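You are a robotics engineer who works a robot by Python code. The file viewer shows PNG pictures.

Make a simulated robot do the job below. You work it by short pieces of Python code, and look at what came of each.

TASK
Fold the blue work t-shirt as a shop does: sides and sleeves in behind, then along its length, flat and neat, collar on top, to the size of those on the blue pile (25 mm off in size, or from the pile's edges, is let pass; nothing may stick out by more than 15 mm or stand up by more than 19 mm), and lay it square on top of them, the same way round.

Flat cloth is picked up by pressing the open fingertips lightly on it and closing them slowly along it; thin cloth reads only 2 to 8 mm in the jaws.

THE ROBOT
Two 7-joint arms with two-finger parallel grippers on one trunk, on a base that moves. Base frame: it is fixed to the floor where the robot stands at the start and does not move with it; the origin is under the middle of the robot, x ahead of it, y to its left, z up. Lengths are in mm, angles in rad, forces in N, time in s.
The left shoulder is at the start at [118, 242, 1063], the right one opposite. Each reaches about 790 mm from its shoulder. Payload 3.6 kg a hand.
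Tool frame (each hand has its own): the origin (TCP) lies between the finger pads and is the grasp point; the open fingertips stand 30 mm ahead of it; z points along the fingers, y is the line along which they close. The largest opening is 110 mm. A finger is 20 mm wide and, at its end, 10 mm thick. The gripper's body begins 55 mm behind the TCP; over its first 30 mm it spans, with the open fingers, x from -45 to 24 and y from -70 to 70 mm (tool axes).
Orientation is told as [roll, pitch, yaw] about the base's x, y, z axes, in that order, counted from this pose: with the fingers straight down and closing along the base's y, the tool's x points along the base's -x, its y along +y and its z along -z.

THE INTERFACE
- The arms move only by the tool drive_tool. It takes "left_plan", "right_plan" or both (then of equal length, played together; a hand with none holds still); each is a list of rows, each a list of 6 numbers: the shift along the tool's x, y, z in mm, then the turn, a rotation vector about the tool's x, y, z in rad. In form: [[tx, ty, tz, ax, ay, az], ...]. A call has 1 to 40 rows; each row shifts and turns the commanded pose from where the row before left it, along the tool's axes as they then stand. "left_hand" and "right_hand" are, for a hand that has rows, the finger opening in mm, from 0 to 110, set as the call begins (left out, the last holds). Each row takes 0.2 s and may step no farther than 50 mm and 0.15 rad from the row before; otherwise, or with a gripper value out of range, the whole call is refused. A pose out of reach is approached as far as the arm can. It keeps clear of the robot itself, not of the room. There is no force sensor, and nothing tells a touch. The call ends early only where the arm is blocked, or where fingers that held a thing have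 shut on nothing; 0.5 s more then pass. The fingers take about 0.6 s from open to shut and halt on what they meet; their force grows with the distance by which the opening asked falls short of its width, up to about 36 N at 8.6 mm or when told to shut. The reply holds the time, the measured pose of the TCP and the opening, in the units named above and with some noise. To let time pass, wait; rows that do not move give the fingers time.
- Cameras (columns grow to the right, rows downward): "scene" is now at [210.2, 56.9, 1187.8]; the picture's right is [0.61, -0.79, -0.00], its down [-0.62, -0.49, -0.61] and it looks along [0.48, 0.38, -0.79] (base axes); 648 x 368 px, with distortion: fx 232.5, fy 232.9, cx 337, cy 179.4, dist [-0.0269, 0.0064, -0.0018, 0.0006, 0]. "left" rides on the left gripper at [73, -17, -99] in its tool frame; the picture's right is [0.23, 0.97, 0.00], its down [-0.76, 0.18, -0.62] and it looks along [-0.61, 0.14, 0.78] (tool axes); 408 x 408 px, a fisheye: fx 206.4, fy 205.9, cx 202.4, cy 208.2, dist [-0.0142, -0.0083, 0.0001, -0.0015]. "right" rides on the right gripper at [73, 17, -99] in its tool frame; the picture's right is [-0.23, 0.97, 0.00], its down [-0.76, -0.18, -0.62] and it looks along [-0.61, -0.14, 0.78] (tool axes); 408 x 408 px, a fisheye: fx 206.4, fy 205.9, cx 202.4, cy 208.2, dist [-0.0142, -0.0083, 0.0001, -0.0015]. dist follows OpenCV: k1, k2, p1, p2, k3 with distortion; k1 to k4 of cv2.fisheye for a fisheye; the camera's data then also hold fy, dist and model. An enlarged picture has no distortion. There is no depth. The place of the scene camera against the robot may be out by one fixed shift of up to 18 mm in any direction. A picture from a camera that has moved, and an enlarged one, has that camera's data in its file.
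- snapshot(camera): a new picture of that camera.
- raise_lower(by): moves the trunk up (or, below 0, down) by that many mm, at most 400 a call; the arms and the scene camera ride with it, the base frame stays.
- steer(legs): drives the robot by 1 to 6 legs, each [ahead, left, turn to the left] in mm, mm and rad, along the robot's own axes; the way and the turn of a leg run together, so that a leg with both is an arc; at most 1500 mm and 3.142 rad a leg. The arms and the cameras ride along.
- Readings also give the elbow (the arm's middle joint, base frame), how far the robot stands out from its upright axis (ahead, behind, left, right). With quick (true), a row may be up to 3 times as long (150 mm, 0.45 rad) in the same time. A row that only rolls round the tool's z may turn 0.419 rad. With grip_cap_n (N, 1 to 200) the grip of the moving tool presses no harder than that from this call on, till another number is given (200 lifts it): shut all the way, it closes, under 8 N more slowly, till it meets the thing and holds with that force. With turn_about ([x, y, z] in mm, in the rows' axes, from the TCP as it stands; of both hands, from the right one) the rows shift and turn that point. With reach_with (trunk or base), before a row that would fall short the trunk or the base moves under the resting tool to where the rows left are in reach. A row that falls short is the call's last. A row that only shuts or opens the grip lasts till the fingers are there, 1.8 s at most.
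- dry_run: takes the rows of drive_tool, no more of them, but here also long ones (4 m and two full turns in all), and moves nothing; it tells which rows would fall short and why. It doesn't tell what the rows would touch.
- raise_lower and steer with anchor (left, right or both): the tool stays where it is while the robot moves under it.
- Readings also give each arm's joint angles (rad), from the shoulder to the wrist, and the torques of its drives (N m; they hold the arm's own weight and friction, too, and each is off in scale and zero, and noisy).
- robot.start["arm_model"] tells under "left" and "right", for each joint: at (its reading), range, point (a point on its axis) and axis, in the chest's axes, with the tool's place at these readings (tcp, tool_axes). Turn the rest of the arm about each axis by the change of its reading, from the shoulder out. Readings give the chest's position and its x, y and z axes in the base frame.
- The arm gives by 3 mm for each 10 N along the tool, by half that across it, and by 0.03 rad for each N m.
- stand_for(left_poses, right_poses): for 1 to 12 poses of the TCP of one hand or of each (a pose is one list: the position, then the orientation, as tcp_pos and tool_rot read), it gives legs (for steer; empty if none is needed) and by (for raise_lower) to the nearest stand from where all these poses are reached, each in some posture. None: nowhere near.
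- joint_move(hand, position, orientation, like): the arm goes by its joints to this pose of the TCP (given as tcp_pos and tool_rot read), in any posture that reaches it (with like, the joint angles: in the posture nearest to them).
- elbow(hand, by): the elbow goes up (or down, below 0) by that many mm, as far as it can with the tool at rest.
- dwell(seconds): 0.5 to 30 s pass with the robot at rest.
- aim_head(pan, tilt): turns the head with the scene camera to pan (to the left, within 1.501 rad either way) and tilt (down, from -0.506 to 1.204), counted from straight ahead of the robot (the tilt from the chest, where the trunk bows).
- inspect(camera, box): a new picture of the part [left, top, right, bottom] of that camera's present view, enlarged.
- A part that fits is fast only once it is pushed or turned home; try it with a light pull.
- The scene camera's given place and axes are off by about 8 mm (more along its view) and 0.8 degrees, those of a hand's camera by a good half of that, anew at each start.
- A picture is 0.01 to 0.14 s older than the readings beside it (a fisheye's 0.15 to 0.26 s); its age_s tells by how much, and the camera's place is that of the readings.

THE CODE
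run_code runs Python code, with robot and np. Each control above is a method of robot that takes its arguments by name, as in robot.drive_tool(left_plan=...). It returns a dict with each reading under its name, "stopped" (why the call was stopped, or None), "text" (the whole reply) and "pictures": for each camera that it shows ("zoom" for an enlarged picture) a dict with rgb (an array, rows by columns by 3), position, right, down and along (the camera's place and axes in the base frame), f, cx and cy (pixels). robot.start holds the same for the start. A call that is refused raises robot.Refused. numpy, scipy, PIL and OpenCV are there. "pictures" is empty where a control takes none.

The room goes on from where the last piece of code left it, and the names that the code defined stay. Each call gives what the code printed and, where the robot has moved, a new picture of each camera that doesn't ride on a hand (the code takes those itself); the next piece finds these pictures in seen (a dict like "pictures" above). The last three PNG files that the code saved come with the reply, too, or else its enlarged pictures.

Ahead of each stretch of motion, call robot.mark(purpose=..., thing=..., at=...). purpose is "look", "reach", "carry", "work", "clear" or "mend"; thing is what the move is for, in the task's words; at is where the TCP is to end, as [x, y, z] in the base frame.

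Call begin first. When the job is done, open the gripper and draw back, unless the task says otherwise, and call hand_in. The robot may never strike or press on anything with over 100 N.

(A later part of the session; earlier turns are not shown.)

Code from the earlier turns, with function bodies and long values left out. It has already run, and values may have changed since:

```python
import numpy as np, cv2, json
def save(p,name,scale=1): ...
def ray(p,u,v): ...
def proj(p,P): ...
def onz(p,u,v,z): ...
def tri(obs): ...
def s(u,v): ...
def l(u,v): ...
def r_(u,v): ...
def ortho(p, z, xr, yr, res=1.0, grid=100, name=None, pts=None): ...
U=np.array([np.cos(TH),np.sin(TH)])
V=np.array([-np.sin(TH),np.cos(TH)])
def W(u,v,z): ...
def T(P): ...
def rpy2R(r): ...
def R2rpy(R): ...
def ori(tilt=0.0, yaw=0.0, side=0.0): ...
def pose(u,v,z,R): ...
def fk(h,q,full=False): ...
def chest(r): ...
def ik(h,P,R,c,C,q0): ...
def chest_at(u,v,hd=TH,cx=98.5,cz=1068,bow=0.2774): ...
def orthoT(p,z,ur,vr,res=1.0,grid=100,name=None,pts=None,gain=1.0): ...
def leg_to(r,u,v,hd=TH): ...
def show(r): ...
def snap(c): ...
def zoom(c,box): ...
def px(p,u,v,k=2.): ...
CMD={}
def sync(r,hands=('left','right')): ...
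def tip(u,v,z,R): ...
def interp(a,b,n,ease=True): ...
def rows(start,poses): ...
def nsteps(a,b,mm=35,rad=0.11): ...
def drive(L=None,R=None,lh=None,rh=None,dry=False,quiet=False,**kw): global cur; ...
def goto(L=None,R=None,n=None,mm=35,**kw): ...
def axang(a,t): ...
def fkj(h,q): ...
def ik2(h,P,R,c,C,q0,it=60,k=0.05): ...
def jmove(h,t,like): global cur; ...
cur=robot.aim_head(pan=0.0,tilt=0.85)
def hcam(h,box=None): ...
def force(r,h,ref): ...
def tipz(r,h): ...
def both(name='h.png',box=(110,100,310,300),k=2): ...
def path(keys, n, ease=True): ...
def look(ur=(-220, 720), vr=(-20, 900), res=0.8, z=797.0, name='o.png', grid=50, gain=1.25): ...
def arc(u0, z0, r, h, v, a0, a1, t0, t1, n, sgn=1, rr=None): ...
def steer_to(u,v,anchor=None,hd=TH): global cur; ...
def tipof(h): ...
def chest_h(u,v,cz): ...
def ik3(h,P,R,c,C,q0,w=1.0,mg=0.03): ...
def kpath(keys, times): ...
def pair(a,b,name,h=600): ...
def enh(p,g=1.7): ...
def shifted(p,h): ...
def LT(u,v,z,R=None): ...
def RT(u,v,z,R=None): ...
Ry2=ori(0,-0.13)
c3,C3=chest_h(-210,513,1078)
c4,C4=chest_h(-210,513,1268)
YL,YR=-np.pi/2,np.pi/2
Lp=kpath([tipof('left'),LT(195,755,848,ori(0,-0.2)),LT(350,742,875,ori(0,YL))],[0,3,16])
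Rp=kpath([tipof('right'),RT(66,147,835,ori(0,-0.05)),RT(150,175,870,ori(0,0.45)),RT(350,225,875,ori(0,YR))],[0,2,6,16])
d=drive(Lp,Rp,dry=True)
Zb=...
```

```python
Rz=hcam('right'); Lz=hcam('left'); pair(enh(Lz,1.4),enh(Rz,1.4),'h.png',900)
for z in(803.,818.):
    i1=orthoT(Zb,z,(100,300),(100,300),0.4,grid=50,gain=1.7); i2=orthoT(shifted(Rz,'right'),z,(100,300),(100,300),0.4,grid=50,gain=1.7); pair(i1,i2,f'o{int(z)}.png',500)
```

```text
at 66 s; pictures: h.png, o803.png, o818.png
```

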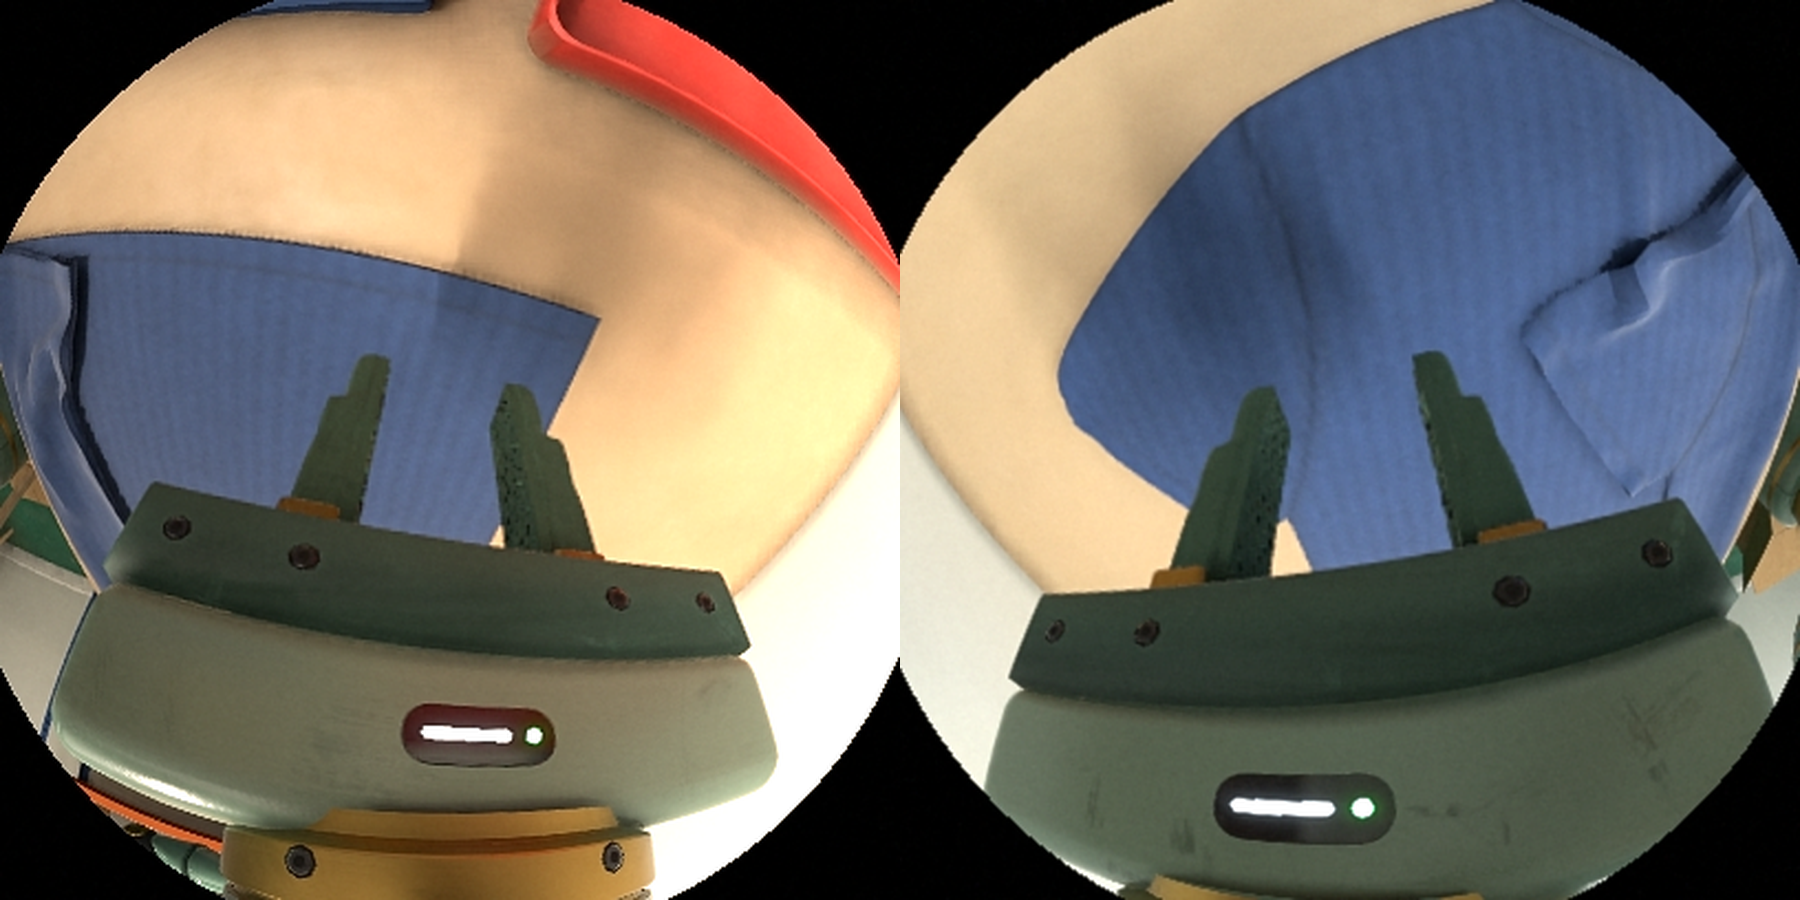

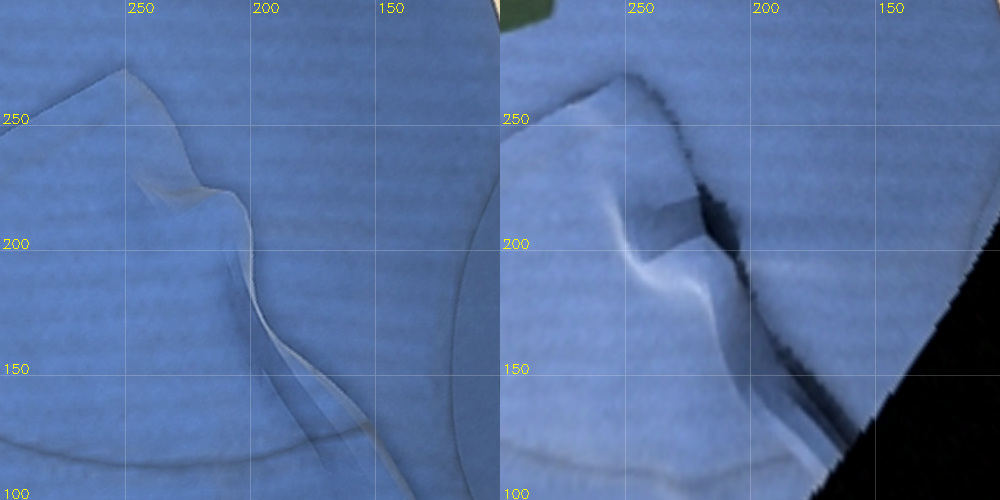

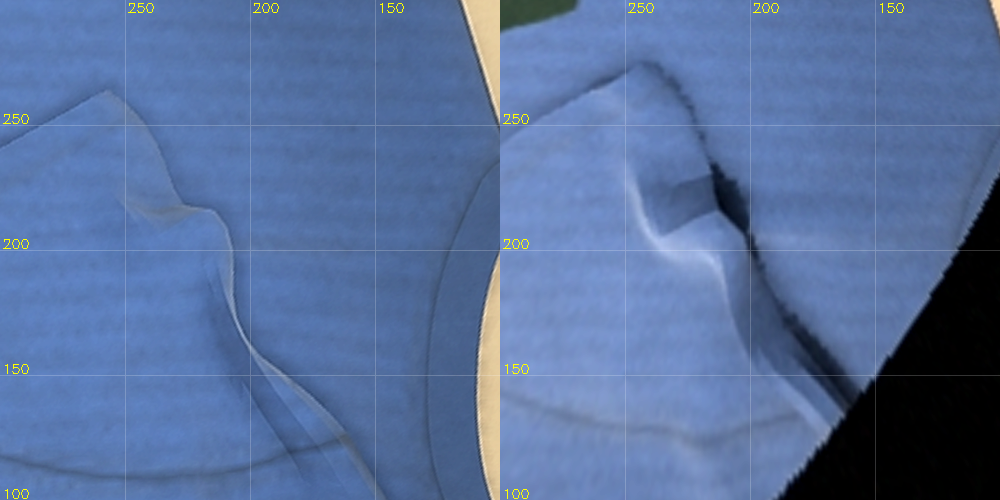

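```python
cur=robot.raise_lower(by=-185,anchor='both'); sync(cur); show(cur)
RL=ori(0,YL); RR=ori(0,YR)
a=goto(tip(*LT(396,742,826,RL)),tip(*RT(490,229,826,RR)),mm=30,dry=True)
if 'every row' in a['text']:
    a=goto(tip(*LT(396,742,826,RL)),tip(*RT(490,229,826,RR)),mm=30)
    Lz=hcam('left'); Rz=hcam('right')
    def fingers(h):
        P,R=CMD[h]; g=cur[h+'_finger_gap']/2
        return [T(P+R@np.array([x,y,30])) for x in(-10,10) for y in(-g-10,-g,g,g+10)]
    i1=orthoT(Lz,803.5,(320,460),(680,820),0.25,grid=20,gain=1.4,pts=fingers('left')); i2=orthoT(Rz,799.,(400,540),(160,300),0.25,grid=20,gain=1.4,pts=fingers('right')); pair(i1,i2,'o.png',560)
```

```text
t 69.5 stop None base [-210.4  513.1] -0.004 chest [-119.9  509.9 1082.9] bow 0.26
  left tcp [337.8 746.8 907.6] tip [337.7 746.8 877.6] rot [-0.004  0.    -1.572] gap 37.6 q [ 1.73  0.79 -1.37  1.7   2.25 -2.12  0.06] tq [11.12, 0.27, 9.07, -0.19, 0.06, -0.1, 0.0]
  right tcp [328.4 219.4 903.3] tip [328.5 219.5 873.3] rot [-0.002 -0.004  1.573] gap 42.1 q [ 1.47  0.87 -1.02  1.74  2.27 -2.37  0.09] tq [16.45, 4.22, 5.42, 2.11, -0.01, 0.04, 0.12]
every row is in reach
t 71.1 stop None base [-210.5  513.1] -0.004 chest [-120.5  509.9 1083.4] bow 0.259
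  left tcp [384.1 746.8 857.8] tip [384.1 746.9 827.8] rot [ 1.000e-03  2.000e-03 -1.574e+00] gap 37.6 q [ 1.61  0.68 -1.33  1.46  2.07 -2.04 -0.13] tq [11.59, 1.2, 9.01, 0.97, -0.05, 0.04, 0.01]
  right tcp [467.5 224.2 852.9] tip [467.5 224.  822.9] rot [-0.     0.006  1.566] gap 42.1 q [ 1.52  0.4  -0.89  0.84  1.75 -2.2  -0.51] tq [20.78, 2.46, 3.31, 4.63, -0.18, 0.11, 0.1]
at 71 s; pictures: scene, o.png
```

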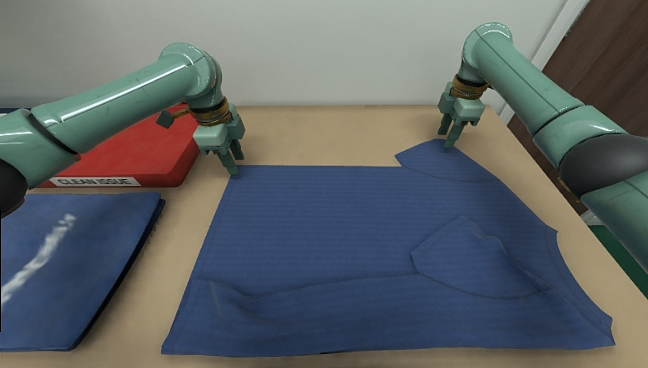

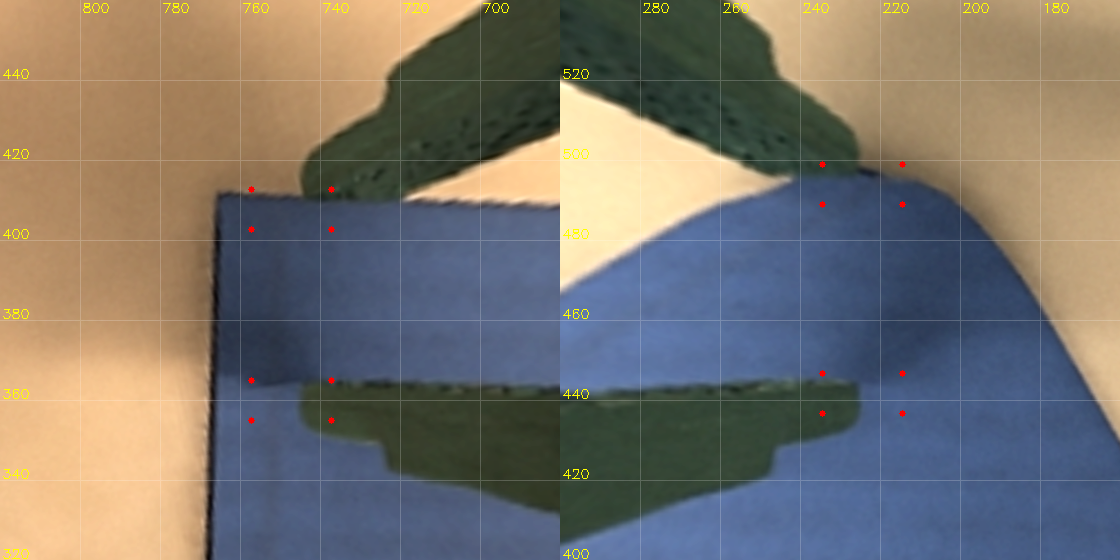

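```python
def shiftp(h,du=0,dv=0,dz=0):
    P,R=CMD[h]; return (P+np.r_[du*U+dv*V,dz],R)
def defl(h): return cur[h+'_tcp_pos'][2]-CMD[h][0][2]
def touch(hands,want=2.3,step=2.5,maxn=5):
    for i in range(maxn):
        dz={}
        for h in hands:
            d=defl(h)
            if d<1.0: dz[h]=-step
            elif abs(d-want)>1.1: dz[h]=d-want
        if not dz: break
        drive([shiftp('left',dz=dz['left'])] if 'left' in dz else None,[shiftp('right',dz=dz['right'])] if 'right' in dz else None,quiet=True)
    print({h:(round(tipz(cur,h),1),round(defl(h),1)) for h in hands},i)
a=goto(tip(384,747,801.5,RL),tip(467.5,223,797,RR),n=4,quiet=True)
touch(('left','right'))
robot.mark(purpose="work",thing="pinch the far hem corner and far sleeve",at=list(map(float,W(367,747,831))))
def close_steps(gl,gr,dl,dr,stops=(0.72,0.45)):
    # dl,dr: (du,dv) unit direction toward the finger that stays still (0,0 for even closing)
    pl,pr=gl,gr
    for f in list(stops)+[0]:
        nl,nr=gl*f,gr*f; el,er=max(nl,4),max(nr,4); n=1 if f else 2
        L=interp(CMD['left'],shiftp('left',dl[0]*(pl-el)/2,dl[1]*(pl-el)/2),1)*n; R=interp(CMD['right'],shiftp('right',dr[0]*(pr-er)/2,dr[1]*(pr-er)/2),1)*n
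        drive(L,R,lh=nl,rh=nr,quiet=True); pl,pr=el,er
        print(f,cur['left_finger_gap'],cur['right_finger_gap'],round(defl('left'),1),round(defl('right'),1))
        if f==stops[-1]: both('h0.png')
close_steps(38,42,(-1,0),(-1,0)); both(); show(cur)
```

```text
{'left': (np.float64(803.2), np.float64(1.7)), 'right': (np.float64(797.9), np.float64(2.2))} 1
0.72 27.4 29.3 1.9 2.0
0.45 17.3 16.6 1.8 2.2
0 4.2 2.6 1.9 2.0
t 75.7 stop None base [-210.4  513.1] -0.004 chest [-120.9  509.9 1083.4] bow 0.258
  left tcp [367.6 746.8 833.4] tip [367.8 746.7 803.4] rot [ 0.007 -0.002 -1.57 ] gap 4.2 q [ 1.55  0.71 -1.33  1.54  2.   -1.98 -0.12] tq [9.28, 1.26, 6.68, 0.33, 0.0, -0.21, -0.05]
  right tcp [448.1 222.7 827.7] tip [448.1 222.7 797.7] rot [0.    0.    1.568] gap 2.6 q [ 1.43  0.47 -0.89  1.    1.76 -2.18 -0.45] tq [16.75, 2.26, 2.87, 2.86, 0.02, -0.09, 0.09]
at 76 s; pictures: scene, h0.png, h.png
```

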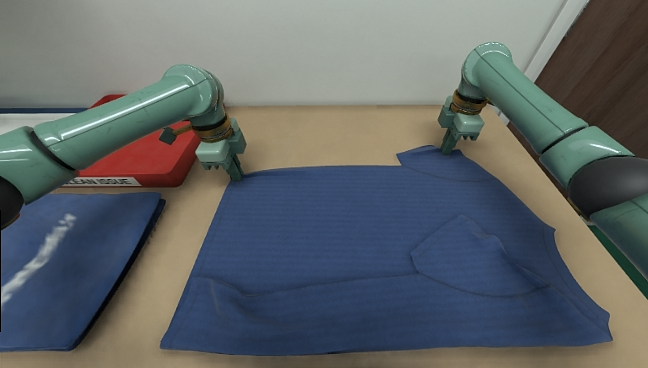

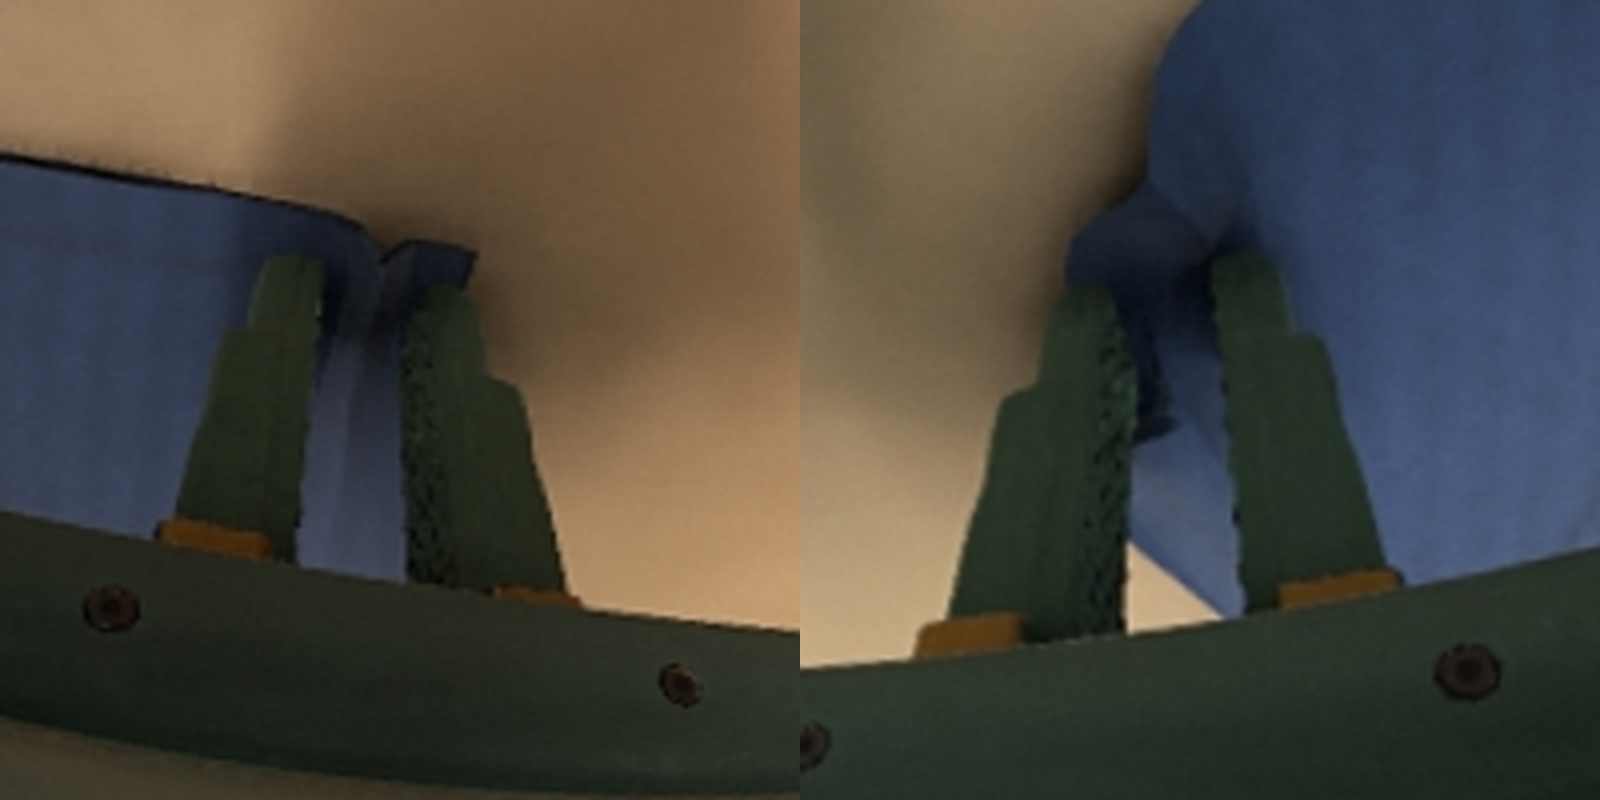

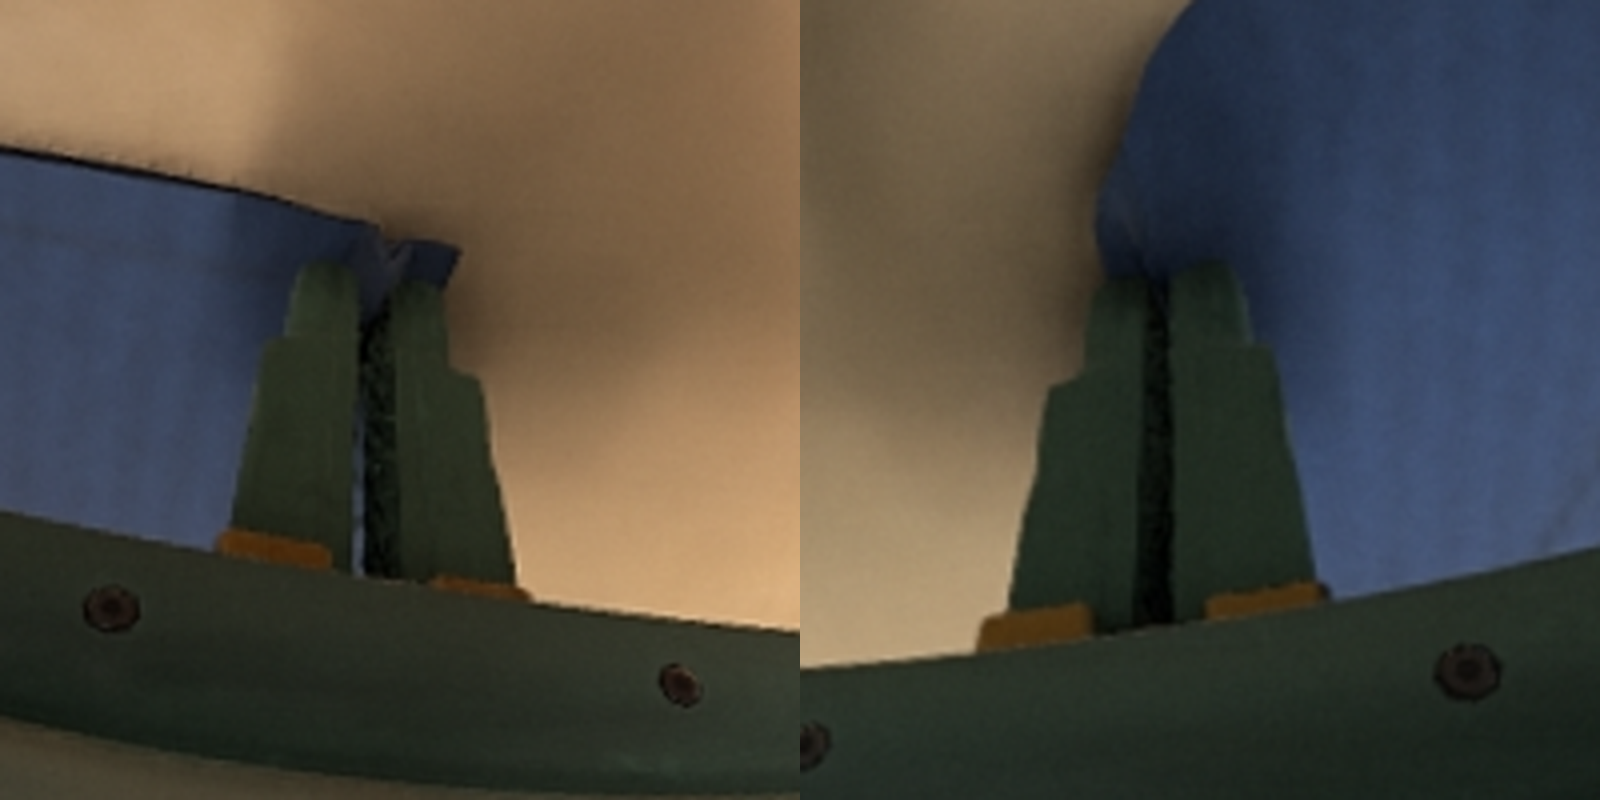

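```python
Z=look(ur=(0,570),z=800.); print(T(Z['position']))
```

```text
[  12.5  509.8 1210. ]
at 76 s; pictures: o.png
```

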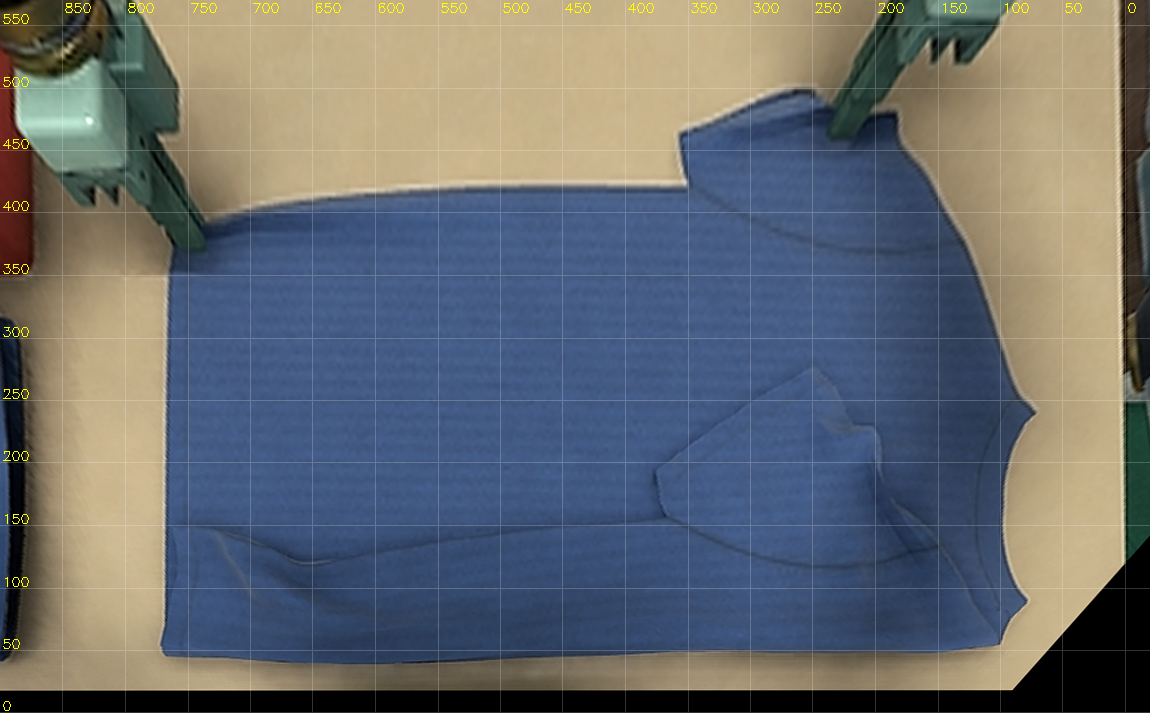

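```python
robot.mark(purpose="work",thing="fold the far side and sleeve of the blue work t-shirt in",at=list(map(float,tip(*RT(187,228,818,ori(.8,YR)))[0])))
ts=[0,3,6,9,12]
Lp=kpath([tipof('left'),LT(373,742,818,ori(.07,YL)),LT(360,743,834,ori(.17,YL)),LT(342,744,844,ori(.28,YL)),LT(321,745,847,ori(.4,YL))],ts)
Rp=kpath([tipof('right'),RT(458,227,845,ori(.07,YR)),RT(425,227,892,ori(.17,YR)),RT(378,226,920,ori(.28,YR)),RT(326,225,928,ori(.4,YR))],ts)
d=drive(Lp,Rp,dry=True)
if 'every row' in d['text']:
    a=drive(Lp,Rp)
    cur=robot.raise_lower(by=185,anchor='both'); sync(cur); show(cur)
    Z=look(ur=(-30,570),z=800.); both()
```

```text
every row is in reach
t 78.7 stop None base [-210.3  513.2] -0.004 chest [-120.5  509.9 1083. ] bow 0.259
  left tcp [296.7 750.7 876.6] tip [308.4 750.6 849. ] rot [ 0.4   -0.002 -1.57 ] gap 4.0 q [ 1.5   1.01 -1.28  2.2   1.65 -1.83  0.15] tq [8.46, 2.04, 8.72, 0.24, -0.29, -0.15, -0.07]
  right tcp [291.7 221.1 953. ] tip [303.5 220.8 925.4] rot [-0.401  0.007  1.566] gap 2.6 q [ 1.34  1.05 -0.8   2.2   1.99 -2.2   0.16] tq [12.87, 4.53, 4.85, 0.61, -0.4, -0.1, 0.07]
t 82.5 stop None base [-210.4  513.1] -0.004 chest [-181.3  510.2 1266.1] bow 0.086
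  left tcp [297.2 749.7 875.3] tip [309.  749.8 847.7] rot [ 4.030e-01  1.000e-03 -1.567e+00] gap 4.0 q [ 1.04  0.8  -1.42  1.7   1.11 -1.31 -0.15] tq [9.97, 3.65, 8.61, 2.33, -0.23, -0.09, -0.06]
  right tcp [292.5 221.4 952.2] tip [304.1 221.2 924.6] rot [-0.4    0.009  1.57 ] gap 2.6 q [ 0.77  0.87 -0.85  1.86  1.29 -1.68 -0.3 ] tq [14.22, 8.33, 5.3, 4.41, -0.39, 0.02, 0.1]
at 83 s; pictures: scene, o.png, h.png
```

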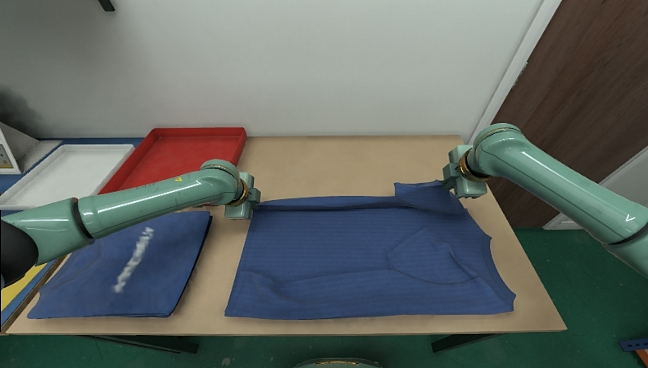

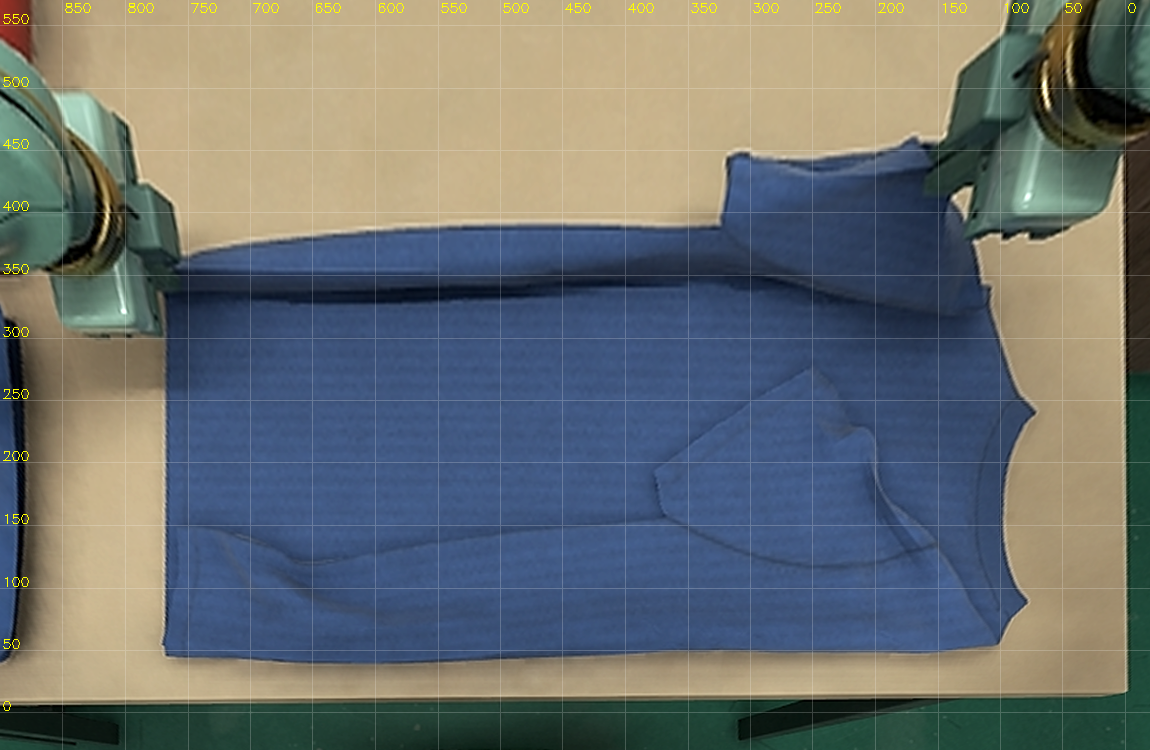

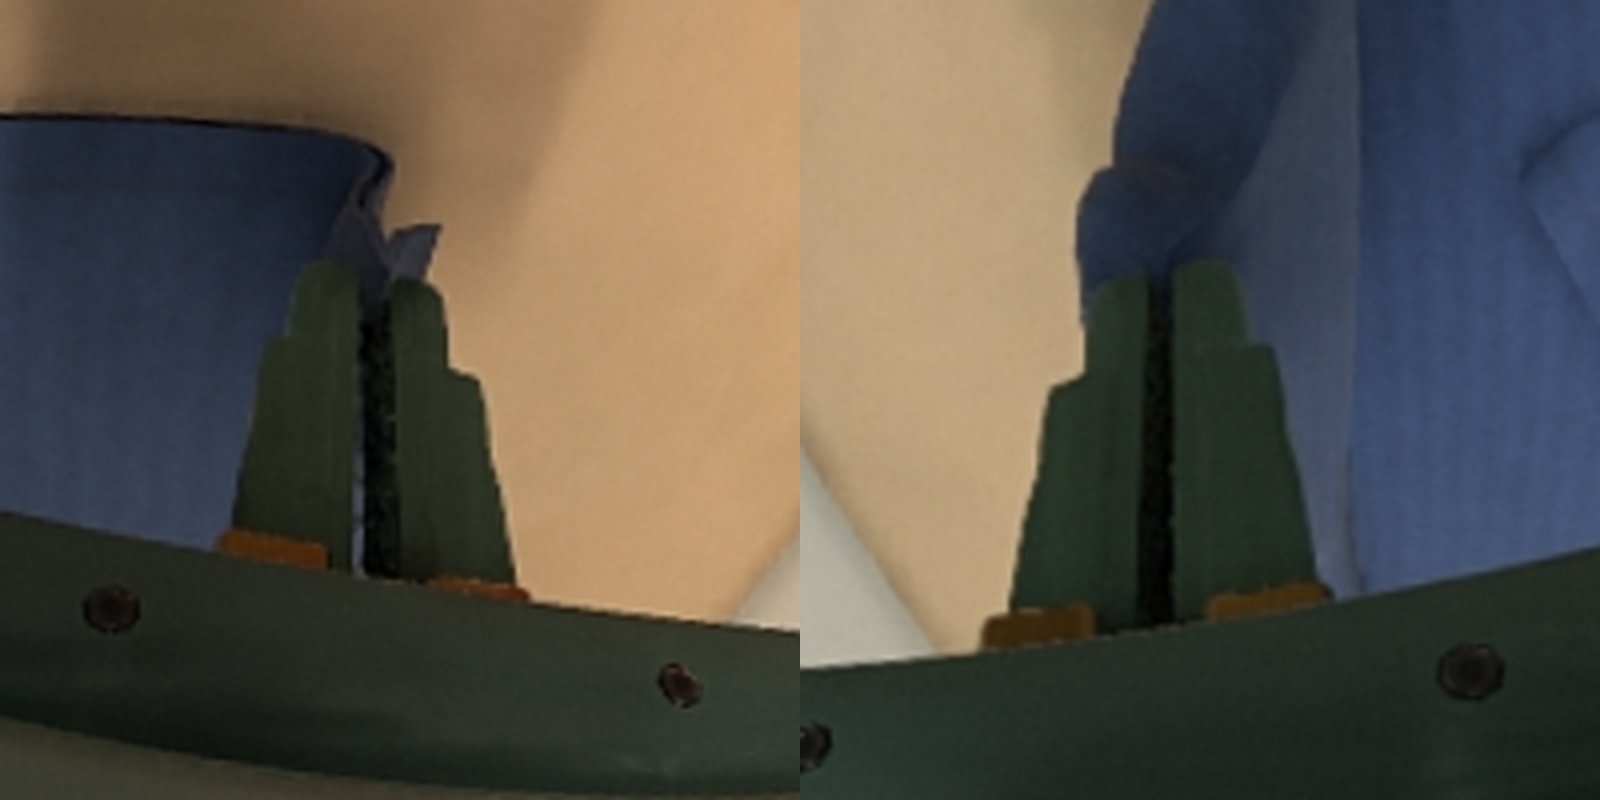

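```python
ts=[0,3,6,9,12]
Lp=kpath([tipof('left'),LT(304,747,845,ori(.52,YL)),LT(290,748,838,ori(.63,YL)),LT(279,748,828,ori(.73,YL)),LT(274,748,818,ori(.8,YL))],ts)
Rp=kpath([tipof('right'),RT(280,224,920,ori(.52,YR)),RT(240,223,895,ori(.63,YR)),RT(212,222,862,ori(.73,YR)),RT(198,222,826,ori(.8,YR))],ts)
d=drive(Lp,Rp,dry=True)
if 'every row' in d['text']:
    a=drive(Lp,Rp)
    Z=look(ur=(-30,480),z=800.); both(box=(60,50,360,350),k=1); Zb=zoom('scene',[220,180,520,330]); save({'rgb':enh(Zb)},'z1.png',2.2)
```

```text
every row is in reach
t 86.6 stop None base [-210.4  513.1] -0.004 chest [-181.7  510.2 1266.1] bow 0.086
  left tcp [239.5 753.6 842.8] tip [261.  753.6 821.9] rot [ 7.990e-01 -1.000e-03 -1.572e+00] gap 3.8 q [ 0.7   0.91 -1.41  1.92  0.25 -1.17  0.26] tq [7.0, 5.19, 7.11, 3.31, -0.52, -0.3, -0.05]
  right tcp [154.1 217.8 846.4] tip [175.6 217.9 825.5] rot [-0.799 -0.005  1.571] gap 2.6 q [ 0.07  1.06 -0.88  2.13  0.07 -1.08  0.1 ] tq [5.98, 11.93, 3.68, 5.72, -0.69, -0.11, 0.05]
at 87 s; pictures: scene, o.png, h.png, z1.png
```

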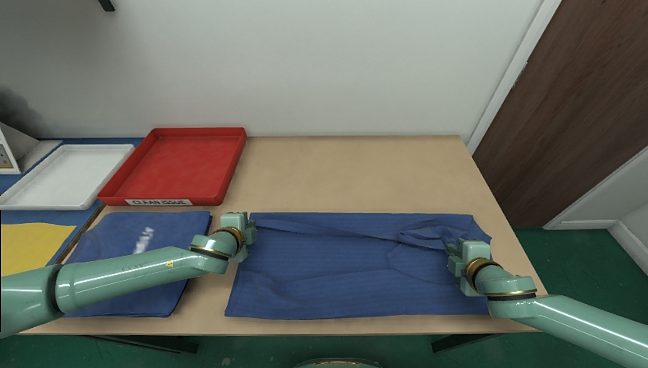

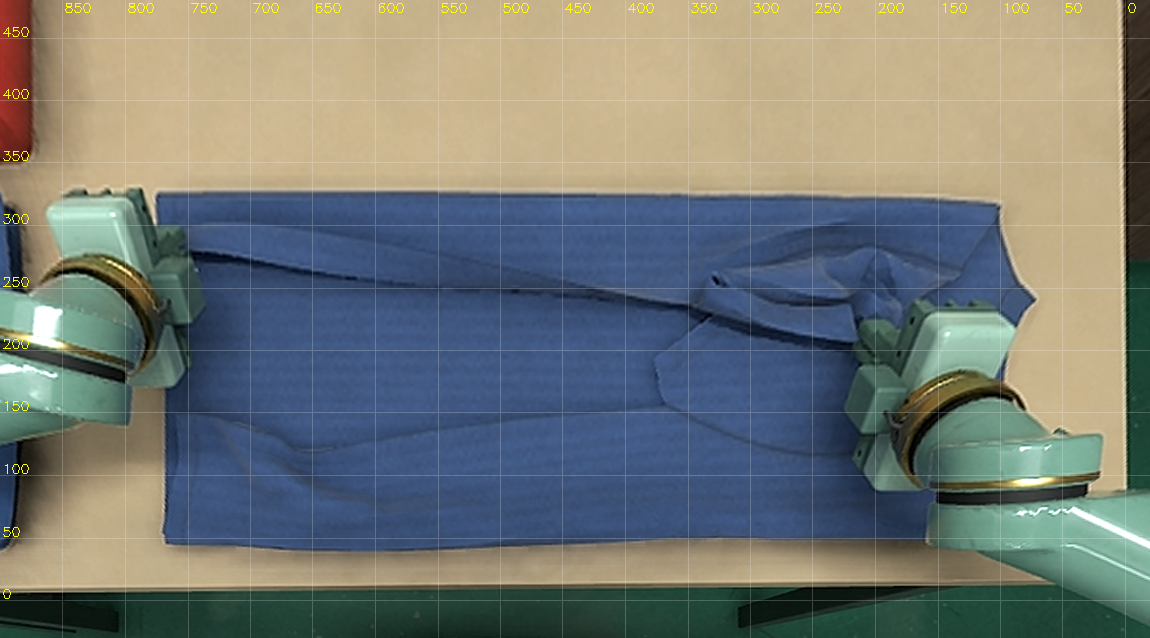

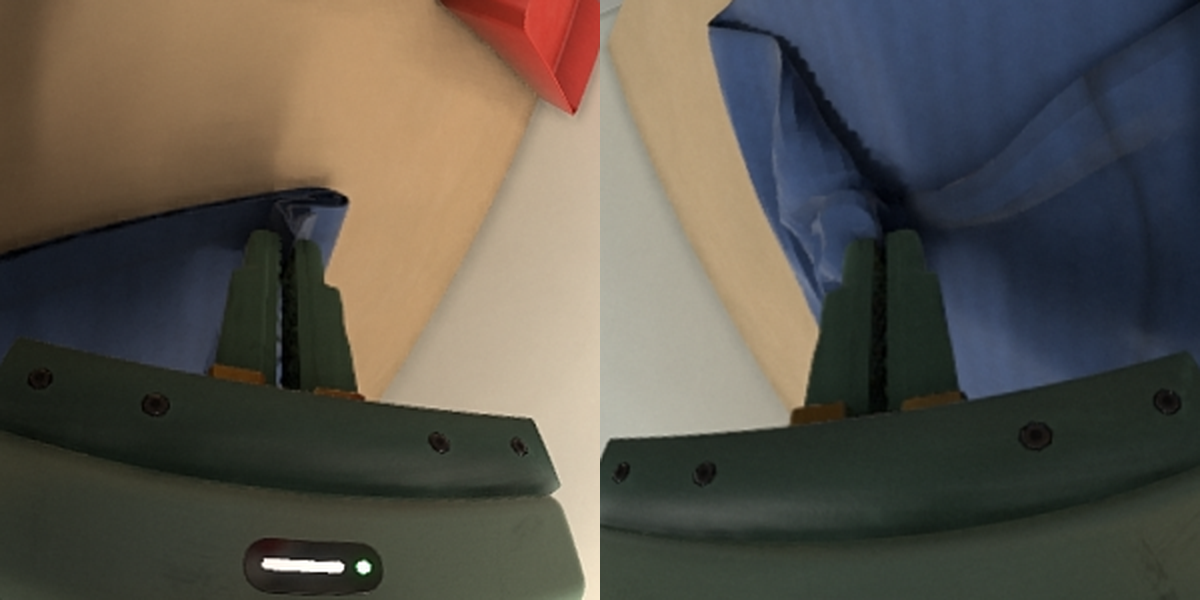

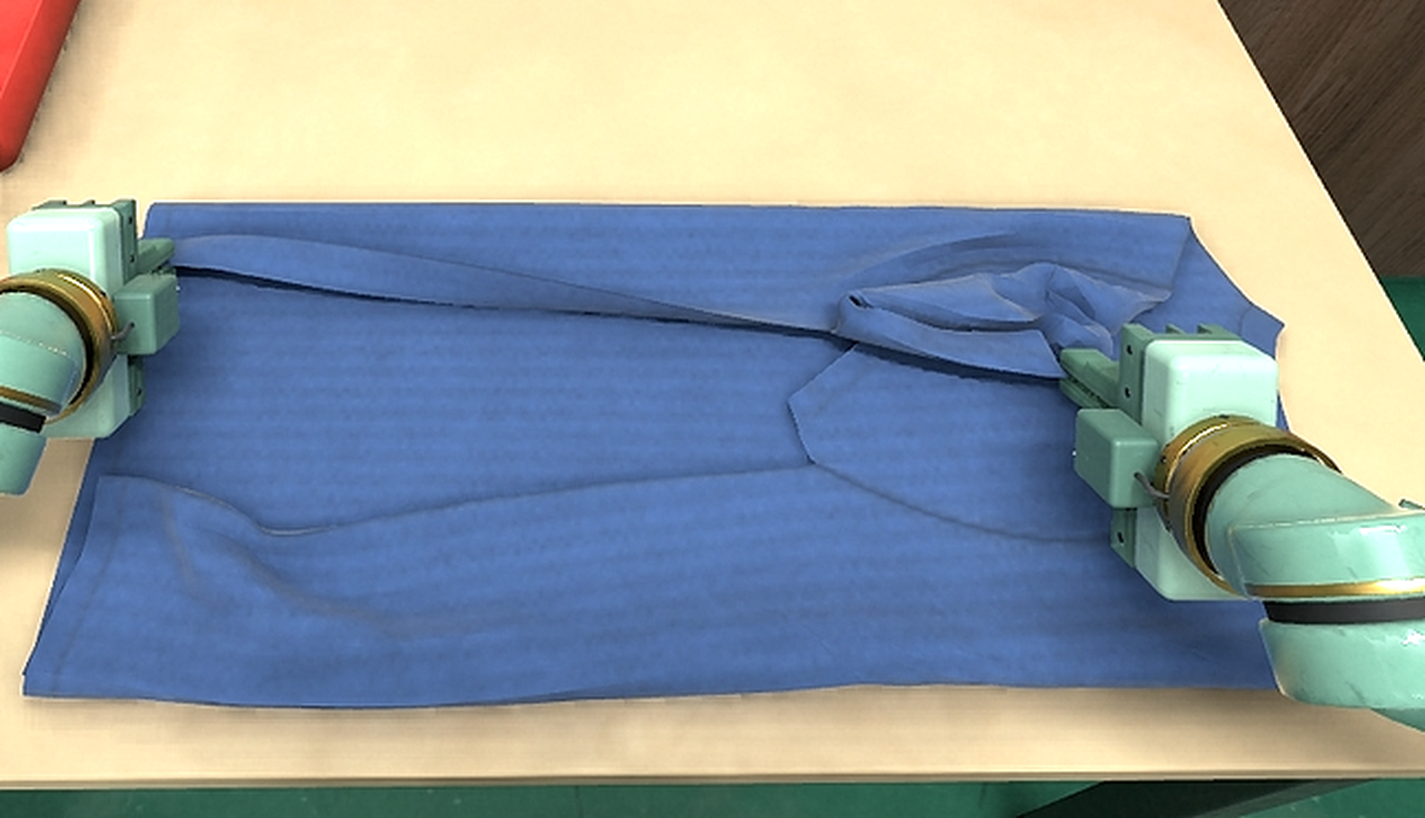

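```python
Zb=zoom('scene',[385,205,495,268]); save({'rgb':enh(Zb)},'z1.png',2.4)
Rz=hcam('right',[110,50,330,270]); save({'rgb':enh(Rz,2.0)},'r.png',2.5)
orthoT(Zb,812.,(170,340),(80,380),0.22,grid=20,name='o.png',gain=1.7)
```

```text
at 87 s; pictures: z1.png, r.png, o.png
```

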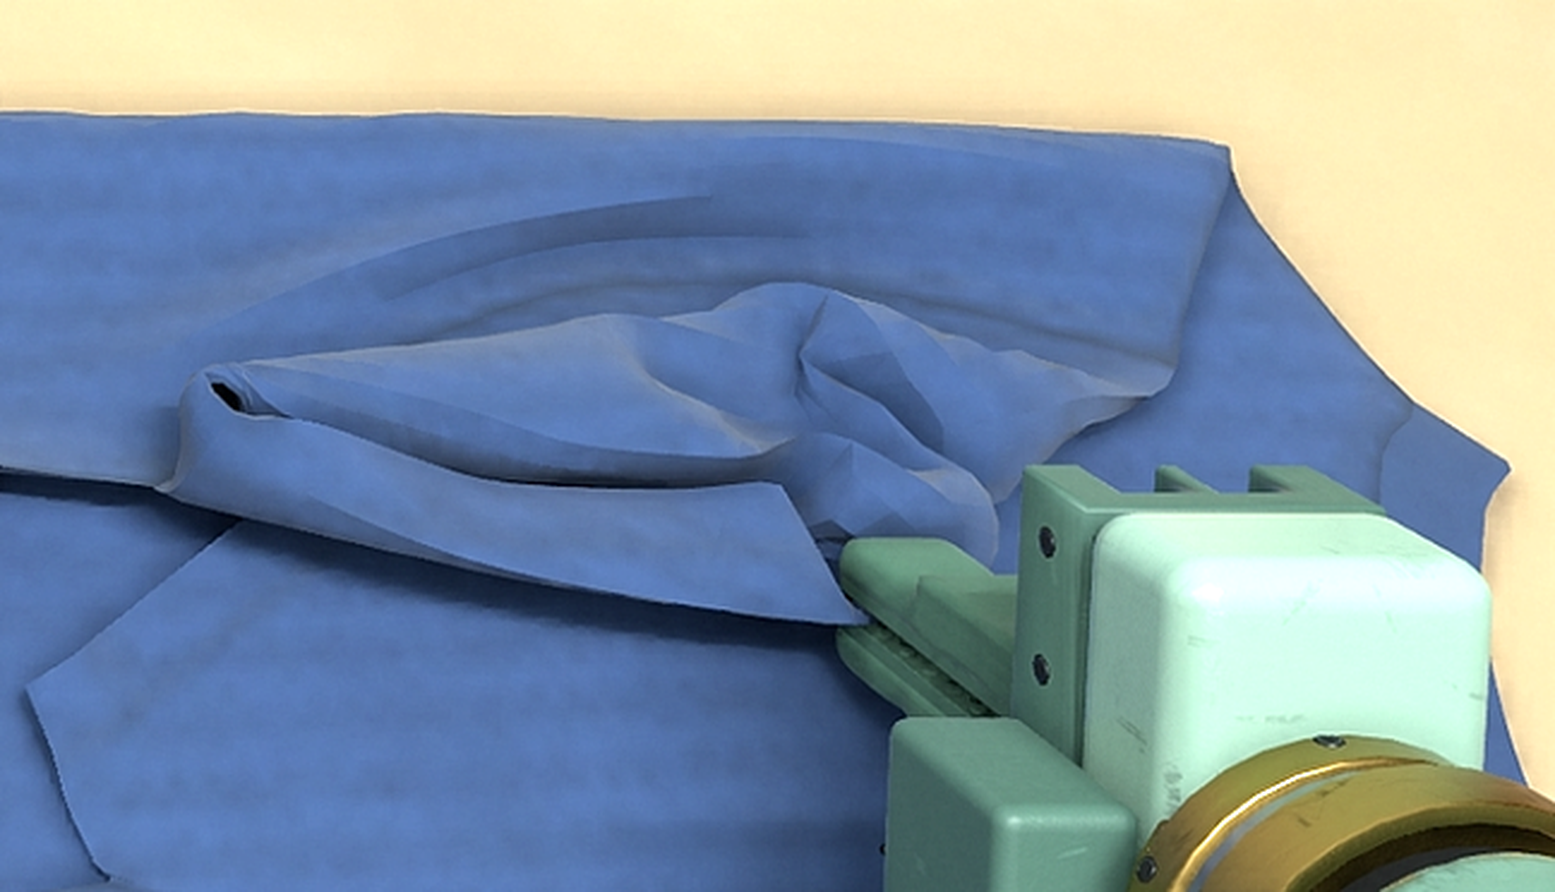

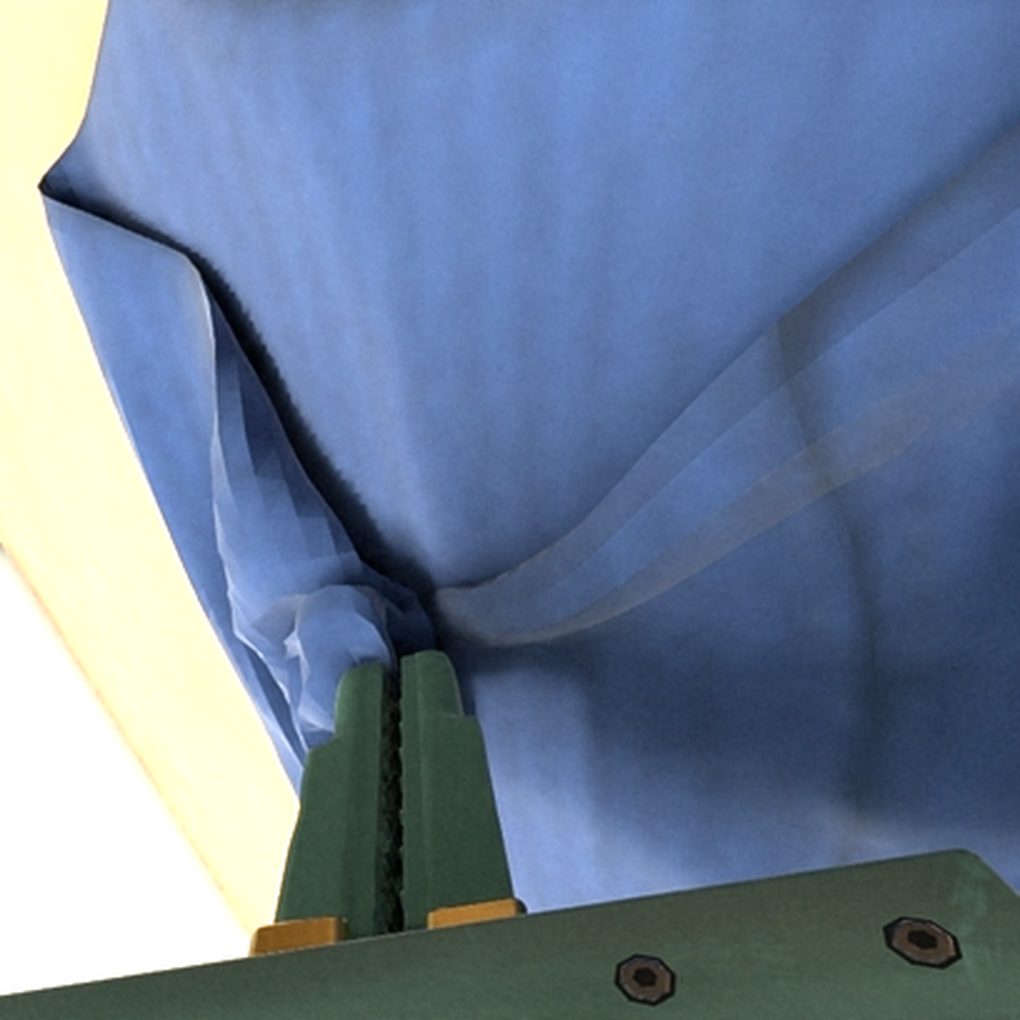

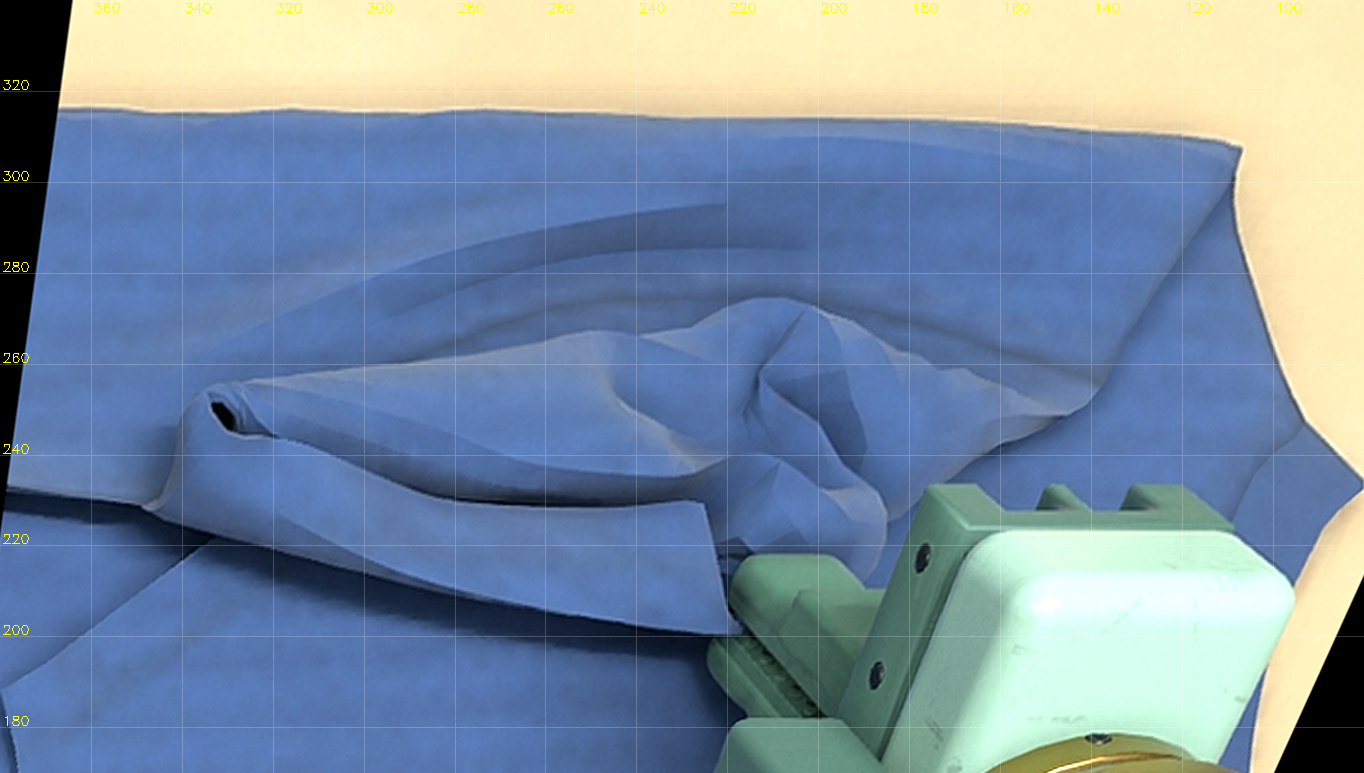

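```python
robot.mark(purpose="clear",thing="blue work t-shirt",at=list(map(float,tip(*RT(160,222,880,ori(.5,YR)))[0])))
a=drive([CMD['left']]*2,[CMD['right']]*2,lh=20,rh=20,quiet=True)
ts=[0,3,7]
Lp=kpath([tipof('left'),LT(248,748,842,ori(.75,YL)),LT(235,745,885,ori(.45,YL))],ts)
Rp=kpath([tipof('right'),RT(172,222,850,ori(.75,YR)),RT(165,215,895,ori(.45,YR))],ts)
a=drive(Lp,Rp)
Zb=zoom('scene',[220,180,520,330]); save({'rgb':enh(Zb)},'z1.png',2.2)
Rz=hcam('right'); Lz=hcam('left'); pair(enh(Lz,1.6),enh(Rz,1.9),'h.png',900)
Zc=zoom('scene',[385,205,495,268]); orthoT(Zc,812.,(170,340),(80,380),0.22,grid=20,name='o.png',gain=1.7)
```

```text
t 93.9 stop None base [-210.5  513.1] -0.004 chest [-182.2  509.9 1268.4] bow 0.085
  left tcp [209.3 750.9 916. ] tip [222.4 750.7 889. ] rot [ 0.452 -0.005 -1.572] gap 19.8 q [ 0.93  1.   -1.37  2.14  1.02 -1.49  0.1 ] tq [7.56, 3.8, 7.92, 2.62, -0.21, -0.1, -0.06]
  right tcp [129.9 210.  921.7] tip [142.8 210.  894.6] rot [-0.445 -0.002  1.568] gap 20.5 q [ 0.28  1.23 -0.8   2.38  0.92 -1.44 -0.03] tq [6.94, 11.51, 3.97, 4.21, -0.58, 0.02, 0.11]
at 94 s; pictures: scene, z1.png, h.png, o.png
```

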